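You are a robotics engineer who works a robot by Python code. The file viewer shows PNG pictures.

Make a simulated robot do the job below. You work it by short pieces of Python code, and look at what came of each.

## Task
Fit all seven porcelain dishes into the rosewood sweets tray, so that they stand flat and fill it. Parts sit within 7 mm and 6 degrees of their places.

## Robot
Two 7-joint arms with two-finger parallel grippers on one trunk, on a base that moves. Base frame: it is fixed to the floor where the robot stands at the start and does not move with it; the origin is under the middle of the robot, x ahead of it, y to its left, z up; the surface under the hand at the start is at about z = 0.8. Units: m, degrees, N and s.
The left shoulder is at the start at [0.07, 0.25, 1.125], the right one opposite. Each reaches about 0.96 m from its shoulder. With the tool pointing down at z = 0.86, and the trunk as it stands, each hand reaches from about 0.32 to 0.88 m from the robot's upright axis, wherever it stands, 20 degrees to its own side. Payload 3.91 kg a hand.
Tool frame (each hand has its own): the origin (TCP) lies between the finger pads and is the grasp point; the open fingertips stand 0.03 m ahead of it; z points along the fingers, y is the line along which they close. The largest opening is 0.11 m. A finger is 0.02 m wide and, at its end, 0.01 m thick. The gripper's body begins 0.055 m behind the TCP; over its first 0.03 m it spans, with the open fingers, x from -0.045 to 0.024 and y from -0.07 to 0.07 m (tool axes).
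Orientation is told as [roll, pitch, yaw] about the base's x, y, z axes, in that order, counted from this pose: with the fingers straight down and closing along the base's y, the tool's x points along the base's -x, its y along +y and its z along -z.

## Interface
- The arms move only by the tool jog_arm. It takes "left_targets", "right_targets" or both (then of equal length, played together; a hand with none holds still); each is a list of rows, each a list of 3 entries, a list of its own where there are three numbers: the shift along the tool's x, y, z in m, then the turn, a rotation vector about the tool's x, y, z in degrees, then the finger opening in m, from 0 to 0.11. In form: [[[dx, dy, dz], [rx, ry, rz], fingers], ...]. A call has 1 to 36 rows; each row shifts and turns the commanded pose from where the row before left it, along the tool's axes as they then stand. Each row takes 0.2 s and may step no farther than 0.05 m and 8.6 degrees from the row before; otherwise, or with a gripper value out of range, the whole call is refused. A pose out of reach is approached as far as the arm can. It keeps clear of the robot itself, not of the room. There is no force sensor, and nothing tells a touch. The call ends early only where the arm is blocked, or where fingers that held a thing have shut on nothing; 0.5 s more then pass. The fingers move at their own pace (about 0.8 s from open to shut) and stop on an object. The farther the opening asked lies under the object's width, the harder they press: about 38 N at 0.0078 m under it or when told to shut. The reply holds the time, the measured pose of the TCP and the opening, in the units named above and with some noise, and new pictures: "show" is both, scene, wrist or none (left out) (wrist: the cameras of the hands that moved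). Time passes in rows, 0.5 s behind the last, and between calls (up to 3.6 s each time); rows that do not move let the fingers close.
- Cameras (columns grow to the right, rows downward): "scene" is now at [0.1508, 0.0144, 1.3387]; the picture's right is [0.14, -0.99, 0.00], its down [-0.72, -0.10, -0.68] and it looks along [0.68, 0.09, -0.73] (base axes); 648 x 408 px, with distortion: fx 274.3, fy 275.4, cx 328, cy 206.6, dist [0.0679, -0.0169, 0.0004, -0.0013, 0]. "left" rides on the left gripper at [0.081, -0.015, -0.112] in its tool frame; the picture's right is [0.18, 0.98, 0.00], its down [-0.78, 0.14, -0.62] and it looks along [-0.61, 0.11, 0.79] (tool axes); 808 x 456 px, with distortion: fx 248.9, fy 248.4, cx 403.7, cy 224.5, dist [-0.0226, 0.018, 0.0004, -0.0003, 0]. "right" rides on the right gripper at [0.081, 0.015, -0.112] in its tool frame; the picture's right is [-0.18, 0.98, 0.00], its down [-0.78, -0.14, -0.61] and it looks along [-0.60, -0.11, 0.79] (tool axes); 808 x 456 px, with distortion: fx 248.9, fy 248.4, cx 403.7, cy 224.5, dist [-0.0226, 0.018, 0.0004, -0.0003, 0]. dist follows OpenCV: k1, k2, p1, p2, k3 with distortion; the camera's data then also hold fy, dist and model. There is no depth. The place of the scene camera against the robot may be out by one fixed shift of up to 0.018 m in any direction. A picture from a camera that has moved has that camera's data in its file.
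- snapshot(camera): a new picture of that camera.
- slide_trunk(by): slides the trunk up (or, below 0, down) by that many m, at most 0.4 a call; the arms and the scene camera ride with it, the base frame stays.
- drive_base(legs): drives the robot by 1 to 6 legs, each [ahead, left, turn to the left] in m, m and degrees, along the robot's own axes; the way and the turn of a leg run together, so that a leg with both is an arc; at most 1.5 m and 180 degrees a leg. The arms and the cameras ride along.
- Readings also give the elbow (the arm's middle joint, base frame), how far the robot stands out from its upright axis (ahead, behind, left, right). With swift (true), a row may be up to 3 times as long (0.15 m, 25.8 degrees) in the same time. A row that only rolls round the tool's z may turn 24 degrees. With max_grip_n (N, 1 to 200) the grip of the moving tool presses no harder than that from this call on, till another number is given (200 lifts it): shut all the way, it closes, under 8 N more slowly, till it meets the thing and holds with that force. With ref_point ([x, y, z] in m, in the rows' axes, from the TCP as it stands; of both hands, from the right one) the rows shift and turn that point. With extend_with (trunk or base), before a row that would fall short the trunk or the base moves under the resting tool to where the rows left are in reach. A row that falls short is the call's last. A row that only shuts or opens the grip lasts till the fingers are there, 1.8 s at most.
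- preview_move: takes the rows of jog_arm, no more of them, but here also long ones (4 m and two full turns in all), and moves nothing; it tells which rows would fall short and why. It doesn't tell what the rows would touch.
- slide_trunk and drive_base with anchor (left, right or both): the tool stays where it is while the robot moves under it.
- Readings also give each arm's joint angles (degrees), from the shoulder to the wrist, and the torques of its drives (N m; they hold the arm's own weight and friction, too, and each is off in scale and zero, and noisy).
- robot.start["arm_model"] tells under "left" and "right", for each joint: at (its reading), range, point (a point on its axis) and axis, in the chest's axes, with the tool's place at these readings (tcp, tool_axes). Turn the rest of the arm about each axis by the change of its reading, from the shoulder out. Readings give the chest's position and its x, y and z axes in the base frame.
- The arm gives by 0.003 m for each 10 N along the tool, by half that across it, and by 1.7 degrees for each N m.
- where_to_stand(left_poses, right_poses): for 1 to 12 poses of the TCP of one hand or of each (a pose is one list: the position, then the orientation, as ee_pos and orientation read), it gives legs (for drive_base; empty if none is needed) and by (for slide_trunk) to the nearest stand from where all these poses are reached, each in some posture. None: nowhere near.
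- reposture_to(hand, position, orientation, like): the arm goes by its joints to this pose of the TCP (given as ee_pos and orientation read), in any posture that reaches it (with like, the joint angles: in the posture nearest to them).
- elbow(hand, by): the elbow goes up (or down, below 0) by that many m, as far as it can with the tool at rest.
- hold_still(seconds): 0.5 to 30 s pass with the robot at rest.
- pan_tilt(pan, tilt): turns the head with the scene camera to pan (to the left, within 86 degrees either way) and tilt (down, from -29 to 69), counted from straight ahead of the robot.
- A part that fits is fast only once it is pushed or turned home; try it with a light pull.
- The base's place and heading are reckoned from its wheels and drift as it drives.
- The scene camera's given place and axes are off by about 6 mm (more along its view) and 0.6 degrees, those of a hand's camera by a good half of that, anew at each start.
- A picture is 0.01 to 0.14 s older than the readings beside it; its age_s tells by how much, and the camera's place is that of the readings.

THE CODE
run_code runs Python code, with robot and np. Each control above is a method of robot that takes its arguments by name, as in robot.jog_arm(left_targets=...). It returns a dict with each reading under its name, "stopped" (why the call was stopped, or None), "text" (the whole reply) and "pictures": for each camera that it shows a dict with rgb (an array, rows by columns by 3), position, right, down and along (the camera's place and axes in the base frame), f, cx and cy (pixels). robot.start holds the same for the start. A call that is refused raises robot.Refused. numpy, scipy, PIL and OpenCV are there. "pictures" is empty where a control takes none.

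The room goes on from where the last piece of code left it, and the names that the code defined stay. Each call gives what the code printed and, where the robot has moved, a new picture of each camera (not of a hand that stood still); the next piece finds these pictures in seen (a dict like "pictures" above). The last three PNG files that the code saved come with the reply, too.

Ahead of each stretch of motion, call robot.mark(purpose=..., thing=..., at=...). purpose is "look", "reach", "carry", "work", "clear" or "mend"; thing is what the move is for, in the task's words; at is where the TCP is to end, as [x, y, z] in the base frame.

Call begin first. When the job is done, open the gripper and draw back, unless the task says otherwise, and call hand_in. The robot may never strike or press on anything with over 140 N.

Request:
begin()

```text
The code runs in /workdir/runs/start0.
clock: 0.0
left_ee_pos: [0.6076, 0.3712, 1.1129]
left_orientation: [-0.1, 0.0, 0.0]
left_grip_width: 0.1103
left_joint angles: [93.0, 52.8, -67.0, 89.4, 91.7, -115.3, 37.4]
left_joint torques: [23.85, -2.08, 12.13, -1.31, 0.05, -0.18, -0.03]
left_elbow: [0.3266, 0.5601, 1.1477]
right_ee_pos: [0.4921, -0.0953, 1.1172]
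right_orientation: [0.0, 0.0, 0.0]
right_grip_width: 0.11
right_joint angles: [103.8, 32.1, -77.9, 109.0, -72.3, 104.0, -99.6]
right_joint torques: [23.79, 0.46, 8.26, -3.46, 0.05, -0.06, 0.15]
right_elbow: [0.4068, -0.4446, 1.2144]
trunk travel left (down, up): [-0.56, 0.38]
robot x, y, heading: [-0.0014, -0.0005, 0.3]
stands out: [0.666, 0.29, 0.64, 0.518]
chest position: [0.0052, 0.0017, 1.1232]
chest axes: [[1.0, 0.0, -0.004], [0.0, 1.0, -0.0008], [0.004, 0.0008, 1.0]]
head pan, tilt: [8.0, 46.7]
at 0 s; pictures: scene, right, left
```

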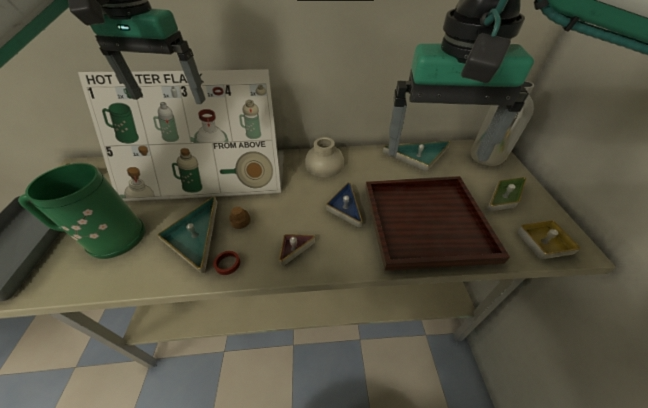

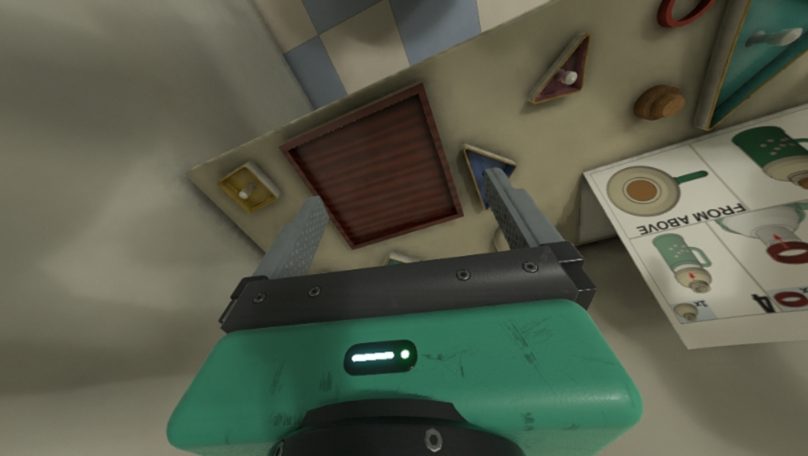

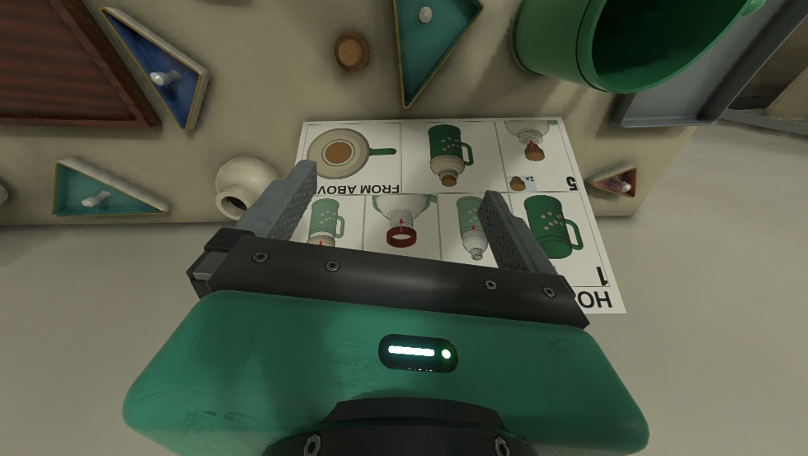

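```python
from PIL import Image
import cv2, json
S=robot.start
print(S.keys())
for k,v in S['pictures'].items():
    print(k,{a:b for a,b in v.items() if a!='rgb'})
print(S['arm_model'])
def save(p,name,box=None,scale=2):
    im=Image.fromarray(np.asarray(p['rgb']).astype(np.uint8))
    if box: im=im.crop(box)
    im=im.resize((int(im.width*scale),int(im.height*scale)),Image.LANCZOS)
    im.save(name)
save(S['pictures']['scene'],'s0.png',scale=3)
save(S['pictures']['left'],'l0.png',scale=2)
save(S['pictures']['right'],'r0.png',scale=2)
```

```text
dict_keys(['stopped', 'text', 'clock', 'left_ee_pos', 'left_orientation', 'left_grip_width', 'left_joint angles', 'left_joint torques', 'left_elbow', 'right_ee_pos', 'right_orientation', 'right_grip_width', 'right_joint angles', 'right_joint torques', 'right_elbow', 'trunk travel left (down, up)', 'robot x, y, heading', 'stands out', 'chest position', 'chest axes', 'head pan, tilt', 'pictures', 'arm_model'])
scene {'position': array([0.1508, 0.0144, 1.3387]), 'right': array([ 1.387e-01, -9.903e-01,  2.000e-04]), 'down': array([-0.7239, -0.1016, -0.6824]), 'along': array([ 0.6758,  0.0945, -0.731 ]), 'f': 274.3, 'cx': 328.0, 'cy': 206.6, 'fy': 275.4, 'dist': array([ 0.0679, -0.0169,  0.0004, -0.0013,  0.    ]), 'model': 'radial', 'age_s': 0.026}
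right {'position': array([ 0.4116, -0.0829,  1.2283]), 'right': array([ 1.797e-01,  9.837e-01, -8.000e-04]), 'down': array([ 0.776 , -0.1412,  0.6147]), 'along': array([ 0.6045, -0.1111, -0.7887]), 'f': 248.9, 'cx': 403.7, 'cy': 224.5, 'fy': 248.4, 'dist': array([-0.0226,  0.018 ,  0.0004, -0.0003,  0.    ]), 'model': 'radial', 'age_s': 0.05}
left {'position': array([0.5284, 0.357 , 1.2255]), 'right': array([-1.784e-01,  9.839e-01, -1.000e-04]), 'down': array([0.7765, 0.1409, 0.6141]), 'along': array([ 0.6042,  0.1095, -0.7893]), 'f': 248.9, 'cx': 403.7, 'cy': 224.5, 'fy': 248.4, 'dist': array([-0.0226,  0.018 ,  0.0004, -0.0003,  0.    ]), 'model': 'radial', 'age_s': 0.028}
{'left': {'at': [92.97, 52.75, -66.96, 89.39, 91.66, -115.27, 37.39], 'range': [[-66.0, 170.0], [-23.0, 147.0], [-147.0, 147.0], [2.0, 144.0], [-164.0, 164.0], [-115.0, 115.0], [-172.0, 172.0]], 'point': [[0.0655, 0.1735, 0.0007], [0.0655, 0.2491, 0.0008], [0.138, 0.3446, 0.0049], [0.3214, 0.5563, 0.0232], [0.4181, 0.5074, 0.0749], [0.5982, 0.3693, 0.1834], [0.5986, 0.3693, 0.1285]], 'axis': [[0.0, -1.0, -0.0008], [-0.0558, -0.0008, 0.9984], [-0.6043, -0.796, -0.0344], [0.3624, -0.2361, -0.9016], [-0.716, 0.5488, -0.4315], [-0.6069, -0.7947, -0.0037], [-0.0063, 0.0002, 1.0]], 'slides': [False, False, False, False, False, False, False], 'tcp': [0.5994, 0.3693, -0.0065], 'tool_axes': [[-1.0, -0.0004, -0.0063], [-0.0004, 1.0, -0.0002], [0.0063, -0.0002, -1.0]]}, 'right': {'at': [103.81, 32.1, -77.94, 109.02, -72.31, 104.05, -99.62], 'range': [[-66.0, 170.0], [-23.0, 147.0], [-147.0, 147.0], [2.0, 144.0], [-164.0, 164.0], [-115.0, 115.0], [-172.0, 172.0]], 'point': [[0.0655, -0.1753, 0.0005], [0.0655, -0.2509, 0.0004], [0.1641, -0.3147, 0.025], [0.4033, -0.447, 0.089], [0.4408, -0.3384, 0.124], [0.4813,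 -0.0978, 0.1856], [0.4817, -0.0978, 0.1306]], 'axis': [[0.0, -1.0, -0.0008], [0.2426, 0.0008, -0.9701], [0.8218, -0.5316, 0.2051], [-0.345, -0.1778, 0.9216], [0.1608, 0.9562, 0.2447], [-0.9858, 0.1676, -0.007], [0.0072, 0.0008, -1.0]], 'slides': [False, False, False, False, False, False, False], 'tcp': [0.4826, -0.0977, -0.0044], 'tool_axes': [[-1.0, 0.0006, -0.0072], [0.0006, 1.0, 0.0008], [0.0072, 0.0008, -1.0]]}}
at 0 s; pictures: s0.png, l0.png, r0.png
```

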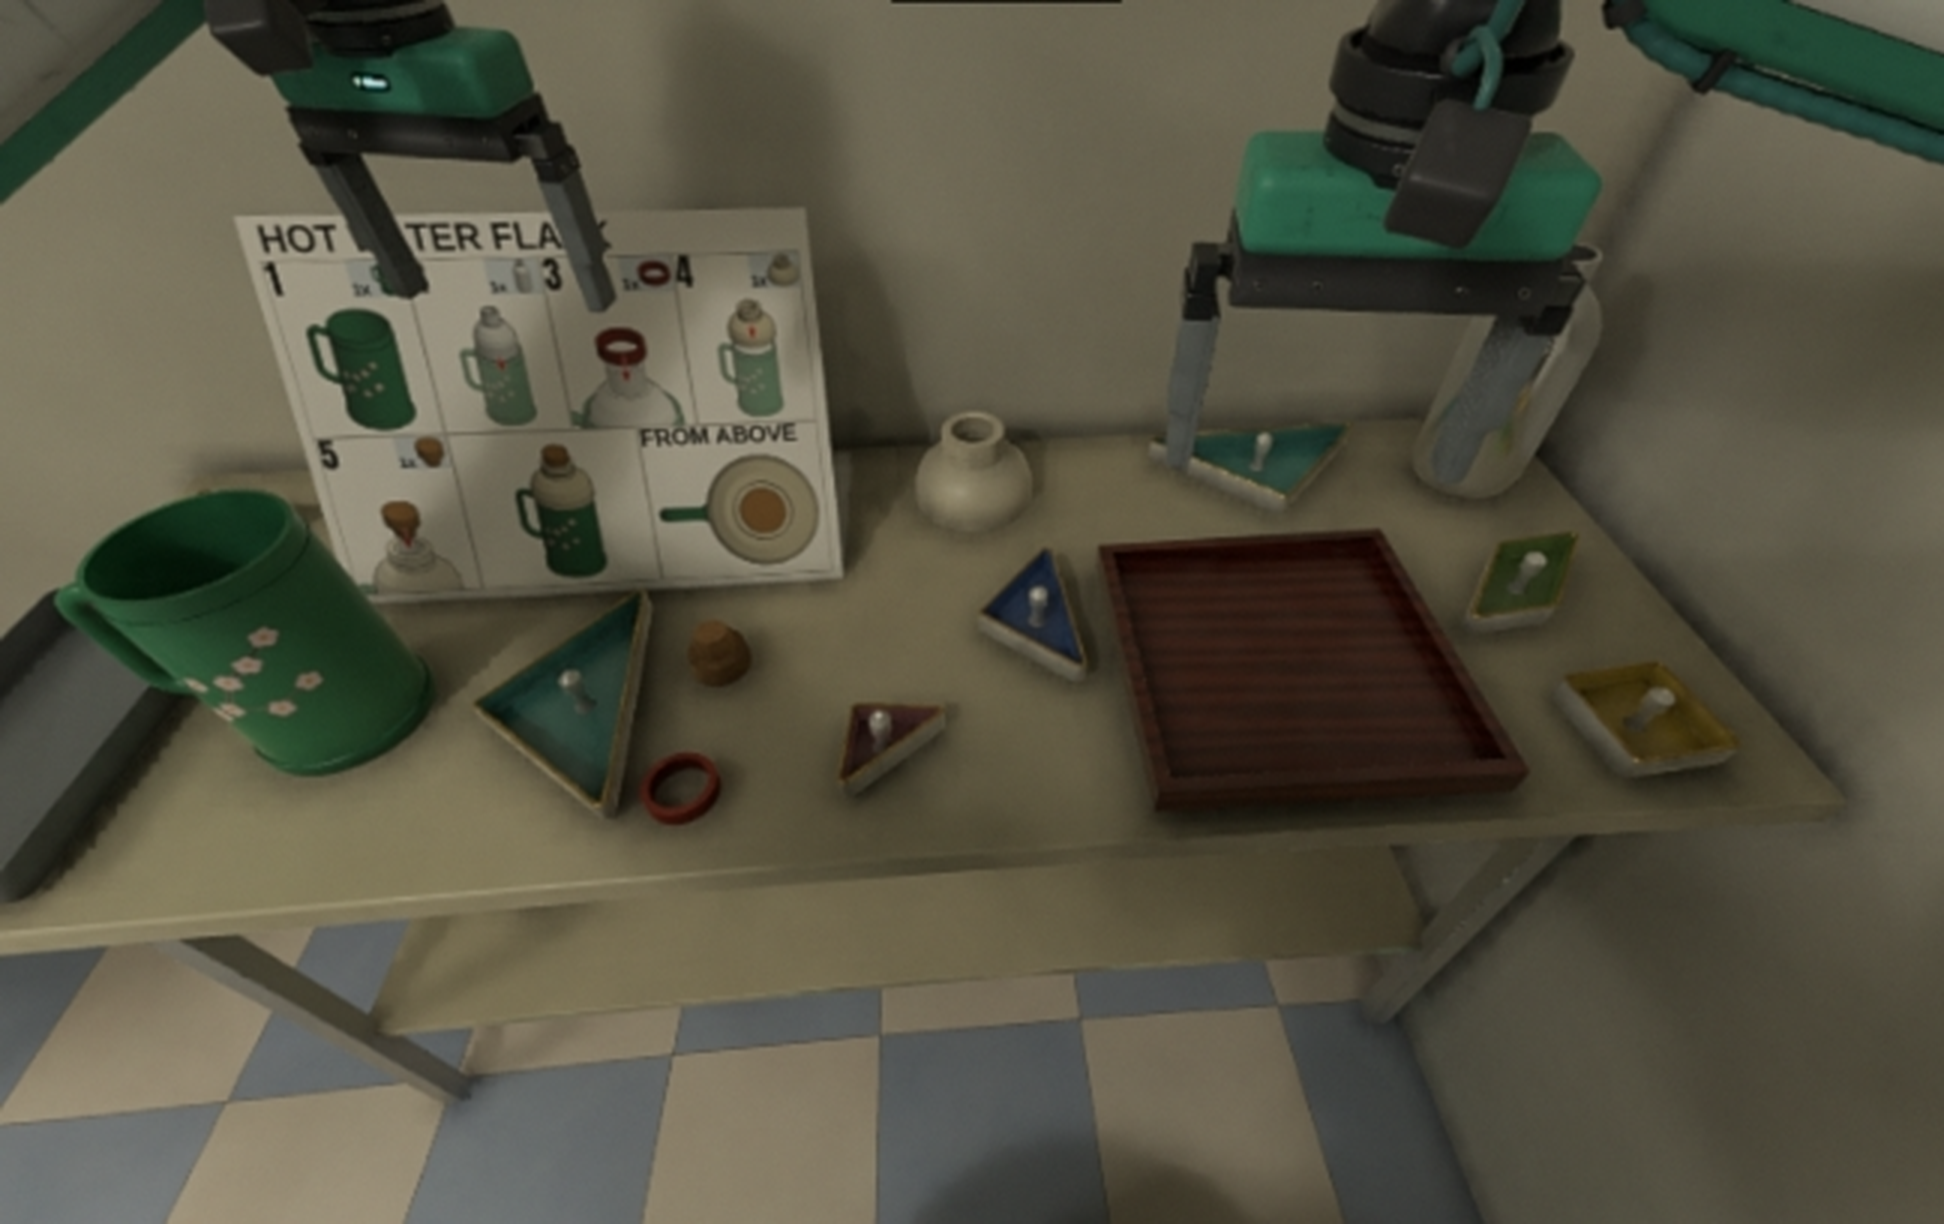

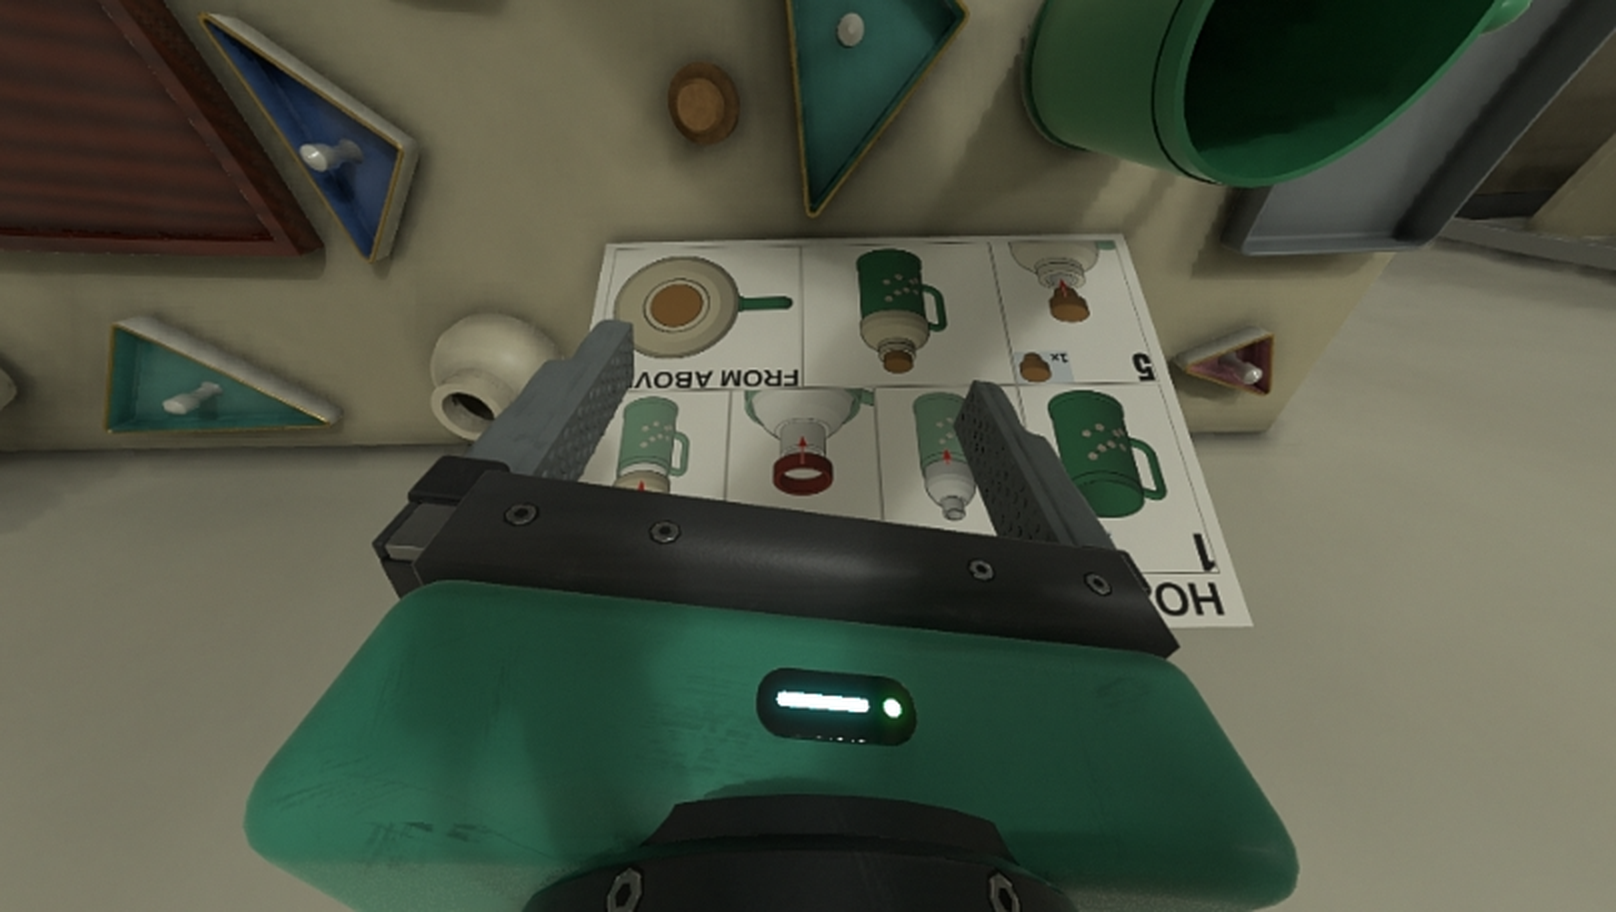

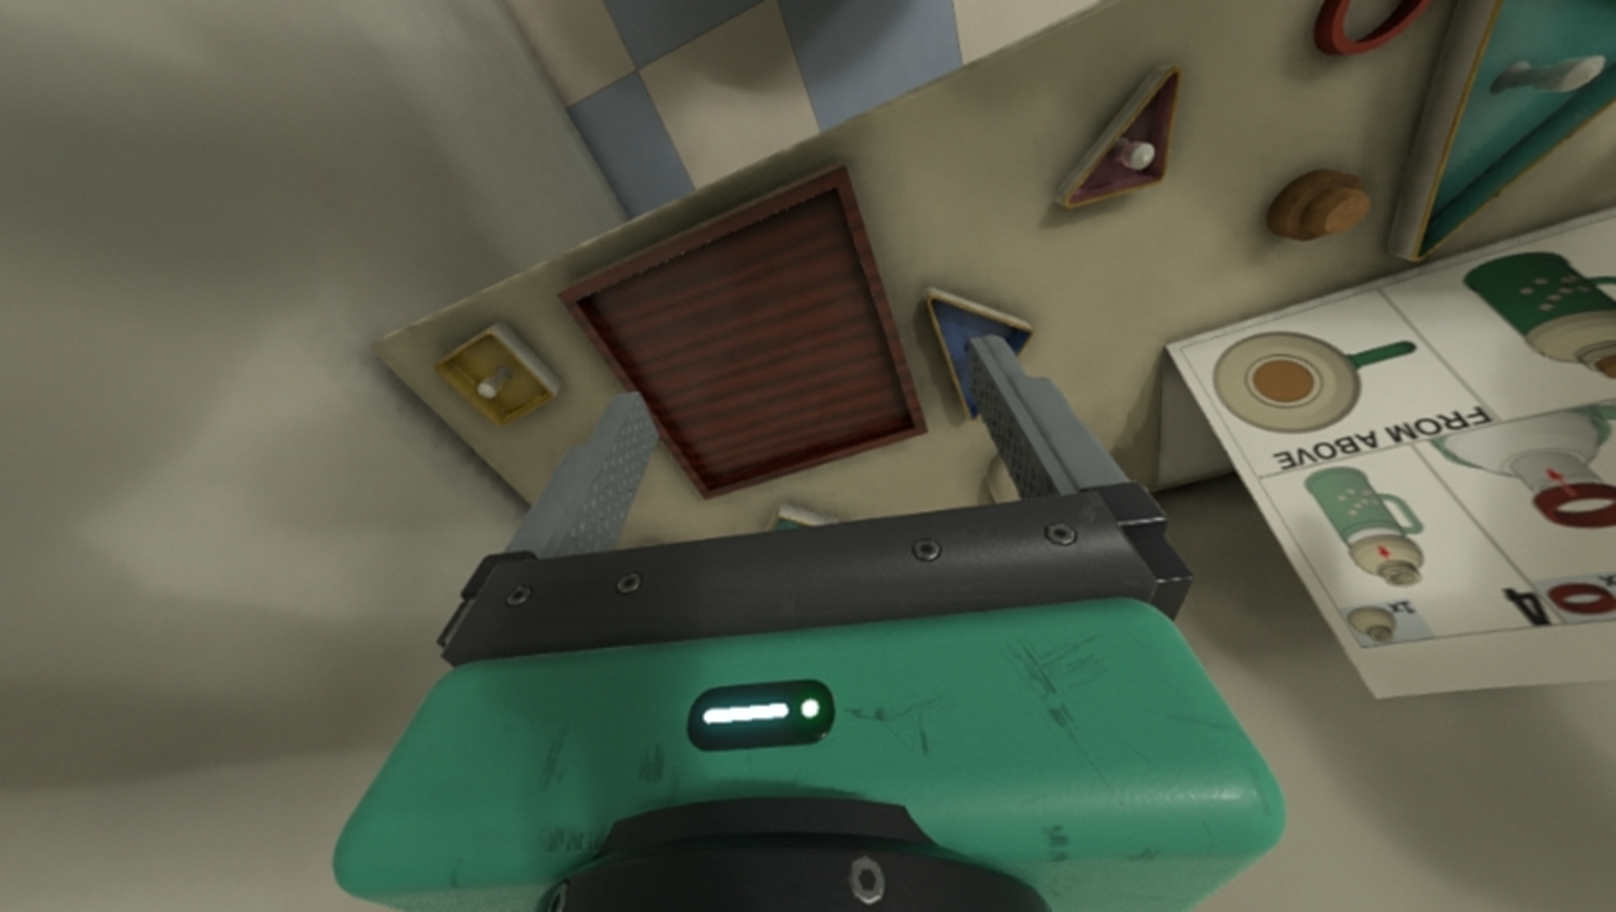

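```python
import time
from scipy.spatial.transform import Rotation as Rot
from scipy.optimize import least_squares
def Kof(p): return np.array([[p['f'],0,p['cx']],[0,p.get('fy',p['f']),p['cy']],[0,0,1.]])
def Rof(p):
    M=np.stack([p['right'],p['down'],p['along']],1)
    U,_,Vt=np.linalg.svd(M); return U@Vt
def ray(p,uv):
    n=cv2.undistortPointsIter(np.array(uv,float).reshape(-1,1,2),Kof(p),np.array(p['dist']),None,None,(3,50,1e-9)).reshape(-1,2)
    d=np.c_[n,np.ones(len(n))]@Rof(p).T
    d/=np.linalg.norm(d,axis=1)[:,None]
    return d if np.ndim(uv)>1 else d[0]
def onz(p,uv,z):
    d=ray(p,uv); o=np.array(p['position'])
    return o+d*((z-o[2])/d[...,2])[...,None]
def proj(p,X):
    X=np.array(X,float); Y=(X.reshape(-1,3)-p['position'])@Rof(p)
    x=Y[:,0]/Y[:,2]; y=Y[:,1]/Y[:,2]; r2=x*x+y*y
    k1,k2,p1,p2,k3=p['dist']
    s=1+k1*r2+k2*r2*r2+k3*r2**3
    xd=x*s+2*p1*x*y+p2*(r2+2*x*x); yd=y*s+p1*(r2+2*y*y)+2*p2*x*y
    uv=np.c_[p['f']*xd+p['cx'],p['fy']*yd+p['cy']]
    return uv if X.ndim>1 else uv[0]
def tri(obs):
    A=np.zeros((3,3));b=np.zeros(3)
    for p,uv in obs:
        d=ray(p,uv);M=np.eye(3)-np.outer(d,d);A+=M;b+=M@p['position']
    X=np.linalg.solve(A,b)
    return X,[np.round(proj(p,X)-uv,1) for p,uv in obs]
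np.set_printoptions(precision=4,suppress=True,linewidth=160)
s0,l0,r0=[S['pictures'][k] for k in('scene','left','right')]
u3=lambda x,y:np.array([(x+.5)/3-.5,(y+.5)/3-.5]); u2=lambda x,y:np.array([(x+.5)/2-.5,(y+.5)/2-.5])
T={'tray FL':[(s0,u3(1100,547)),(r0,u2(927,431)),(l0,u2(300,254))],
'tray FR':[(s0,u3(1381,530)),(r0,u2(705,498))],
'tray NL':[(s0,u3(1157,797)),(r0,u2(845,167))],
'tray NR':[(s0,u3(1528,770)),(r0,u2(559,296))],
'blue right':[(s0,u3(979,613)),(r0,u2(1032,329)),(l0,u2(403,150))],
'blue near':[(s0,u3(1086,669)),(r0,u2(928,294)),(l0,u2(201,17))],
'blue far':[(s0,u3(1047,548)),(l0,u2(371,262))],
'blue knob':[(s0,u3(1039,594)),(l0,u2(314,156))],
'red knob':[(s0,u3(880,720)),(r0,u2(1142,154))],
'yel knob':[(s0,u3(1661,697)),(r0,u2(486,390))],
'tealL knob':[(s0,u3(570,680)),(r0,u2(1588,70)),(l0,u2(850,29))],
'tealL far':[(s0,u3(643,592)),(r0,u2(1416,260)),(l0,u2(813,215))],
'tealR knob':[(s0,u3(1264,440)),(l0,u2(175,405))],
'tealR right':[(s0,u3(1285,497)),(l0,u2(112,324))],
'tealR R':[(s0,u3(1349,425)),(l0,u2(106,431))],
'card BR':[(s0,u3(843,577)),(r0,u2(1167,346)),(l0,u2(606,243))],
'card TR':[(s0,u3(806,208)),(r0,u2(1376,697))],
'card TL':[(s0,u3(235,216)),(l0,u2(1252,625))],
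'table NR':[(s0,u3(1842,800)),(r0,u2(373,345))],
}
for k,o in T.items(): print(k,*tri(o))
print('far red',onz(l0,[u2(1186,368),u2(1273,335),u2(1271,393)],0.82),onz(l0,u2(1252,376),0.85))
print('table FL',onz(l0,u2(1270,431),0.8),'card BL',onz(l0,u2(1123,234),0.8))
print('table',onz(s0,[u3(0,935),u3(1842,800),u3(1530,440),u3(1100,435),u3(195,475)],0.8))
print('floor wall',onz(s0,[u3(1400,1020),u3(1483,1220)],0.),onz(r0,[u2(500,0),u2(628,218)],0))
```

```text
tray FL [ 0.7184 -0.0142  0.8287] [array([0.6, 2.7]), array([2.5, 0.6]), array([-2.4,  2.8])]
tray FR [ 0.7084 -0.234   0.8921] [array([0.2, 0. ]), array([ 0.2, -0. ])]
tray NL [ 0.4741 -0.0656  0.8238] [array([0.9, 0.5]), array([1.3, 0.3])]
tray NR [ 0.5172 -0.3044  0.849 ] [array([-2.1,  0. ]), array([-2.4,  0.4])]
blue right [0.6292 0.0832 0.8215] [array([1.3, 2.5]), array([3.6, 0.7]), array([-1.2,  2.4])]
blue near [ 0.5806 -0.0086  0.8218] [array([0.2, 2.1]), array([2. , 0.6]), array([-2.5,  2.3])]
blue far [0.7131 0.0384 0.8302] [array([-1. ,  1.4]), array([-2.3,  2.1])]
blue knob [0.6385 0.0395 0.8452] [array([-1.1,  1.5]), array([-2.7,  2.3])]
red knob [0.5035 0.1404 0.8319] [array([1.3, 1.5]), array([3.1, 1.4])]
yel knob [ 0.5773 -0.3961  0.8681] [array([-3.1,  0.6]), array([-3.2,  1.2])]
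tealL knob [0.5086 0.3804 0.8364] [array([2.6, 0.6]), array([10.1, -5. ]), array([1. , 2.5])]
tealL far [0.6205 0.3776 0.8191] [array([2.2, 1.1]), array([ 6.5, -2.6]), array([-0. ,  2.9])]
tealR knob [ 0.8765 -0.1627  0.849 ] [array([-1.2,  2.4]), array([-4.1,  3.4])]
tealR right [ 0.8084 -0.1804  0.8339] [array([-1.2,  2.2]), array([-4.4,  3. ])]
tealR R [ 0.9328 -0.2559  0.8361] [array([-1.3,  2.5]), array([-4.6,  3.5])]
card BR [0.6742 0.2154 0.8059] [array([1.7, 1.7]), array([ 4. , -0.8]), array([-0.4,  2.7])]
card TR [0.8592 0.2665 1.0521] [array([0.2, 2.7]), array([3.1, 4.6])]
card TL [0.727  0.6521 1.0696] [array([3.6, 1.5]), array([7.2, 2.2])]
table NR [ 0.5366 -0.5081  0.8269] [array([-5.6,  1.1]), array([-5.4,  1.9])]
far red [[0.6827 0.7391 0.82  ]
 [0.6398 0.793  0.82  ]
 [0.6925 0.8356 0.82  ]] [0.6682 0.7716 0.85  ]
table FL [0.7421 0.8931 0.8   ] card BL [0.589  0.6288 0.8   ]
table [[ 0.2956  0.661   0.8   ]
 [ 0.5614 -0.5483  0.8   ]
 [ 0.9977 -0.4677  0.8   ]
 [ 0.9496 -0.0049  0.8   ]
 [ 0.7375  0.904   0.8   ]]
floor wall [[ 0.6644 -0.5459  0.    ]
 [ 0.4324 -0.5983  0.    ]] [[ 0.2197 -0.6234  0.    ]
 [ 0.6117 -0.5419  0.    ]]
at 0 s; pictures: none, as the robot has not moved
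```

```python
def snap(cam,n=6):
    ps=[robot.snapshot(camera=cam) for _ in range(n)]
    q=[x['pictures'][cam] for x in ps]
    p=dict(q[-1]); p['rgb']=np.mean([x['rgb'].astype(np.float32) for x in q],0)
    for k in('position','right','down','along'): p[k]=np.mean([x[k] for x in q],0)
    p['cam']=cam; p['reads']=[{k:v for k,v in x.items() if k!='pictures'} for x in ps]
    p['sd']=np.std([x['position'] for x in q],0)
    return p
s0=snap('scene');l0=snap('left');r0=snap('right')
print(s0['reads'][-1]); print(s0['sd'],l0['sd'],r0['sd']); print(s0['position'],l0['position'],r0['position'])
from PIL import ImageDraw
def crop(p,box,s,gain=1.0,gamma=0.7,grid=True):
    a=np.clip(np.asarray(p['rgb'],np.float32)*gain/255,0,1)**gamma*255
    im=Image.fromarray(a.astype(np.uint8)).crop(box)
    im=im.resize((im.width*s,im.height*s),Image.BICUBIC)
    if grid:
        d=ImageDraw.Draw(im)
        for x in range((box[0]+9)//10*10,box[2],10):
            X=(x-box[0]+.5)*s; d.line([X,0,X,6],fill='yellow'); d.text((X-8,7),str(x),fill='yellow')
        for y in range((box[1]+9)//10*10,box[3],10):
            Y=(y-box[1]+.5)*s; d.line([0,Y,6,Y],fill='yellow'); d.text((8,Y-5),str(y),fill='yellow')
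    return im
crop(l0,(40,0,230,230),6).save('a.png')
crop(r0,(510,0,808,140),6).save('b.png')
crop(s0,(355,130,600,280),7).save('c.png')
```

```text
{'stopped': None, 'text': 'taken', 'taken': ''}
[0. 0. 0.] [0. 0. 0.] [0. 0. 0.]
[0.1508 0.0144 1.3387] [0.5284 0.357  1.2255] [ 0.4116 -0.0829  1.2283]
at 0 s; pictures: a.png, b.png, c.png
```

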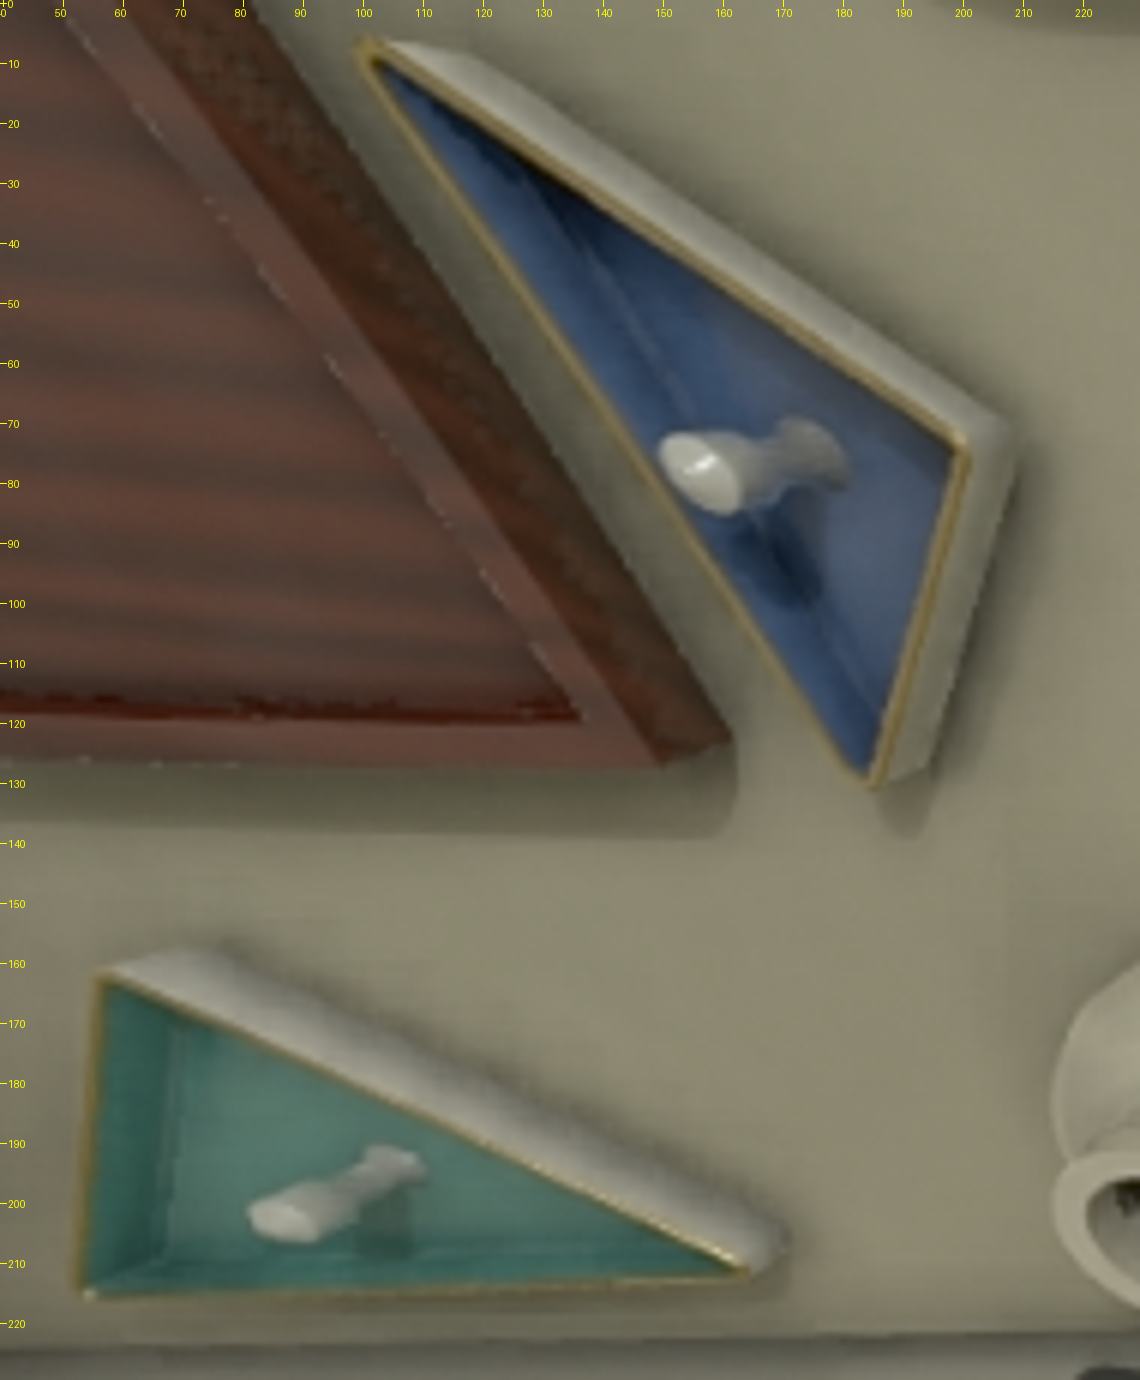

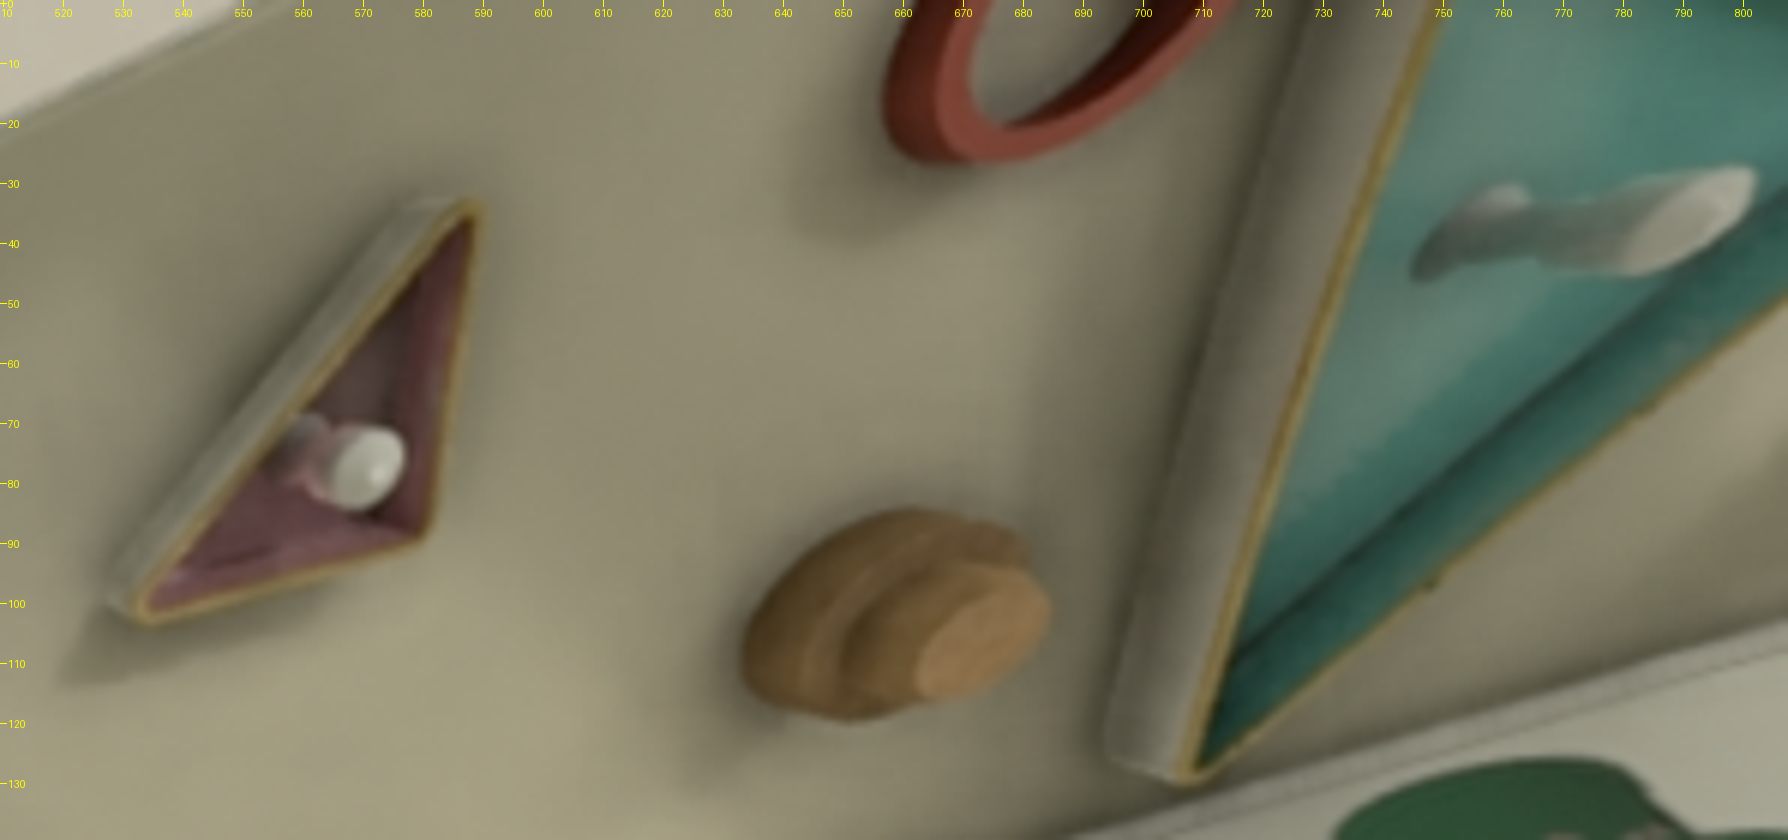

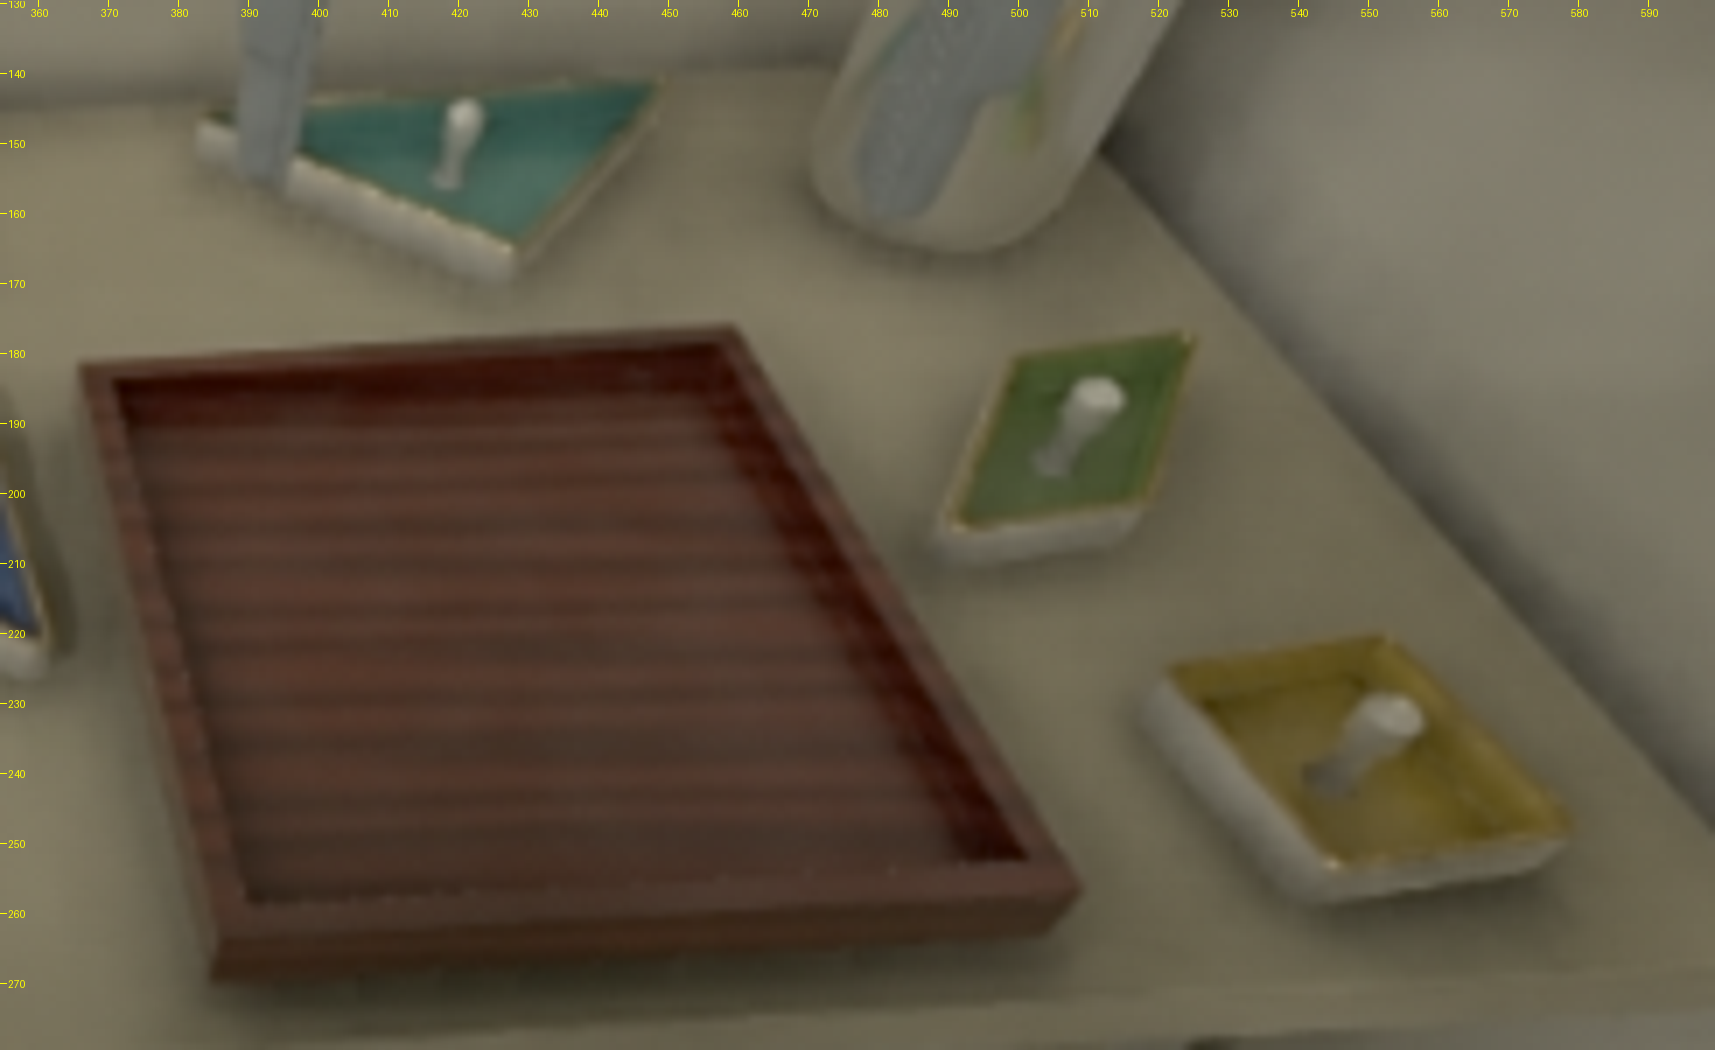

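```python
crop(r0,(180,70,540,270),5).save('a.png')
crop(s0,(145,170,375,285),8).save('b.png')
crop(l0,(320,0,660,230),5).save('c.png')
```

```text
at 0 s; pictures: a.png, b.png, c.png
```

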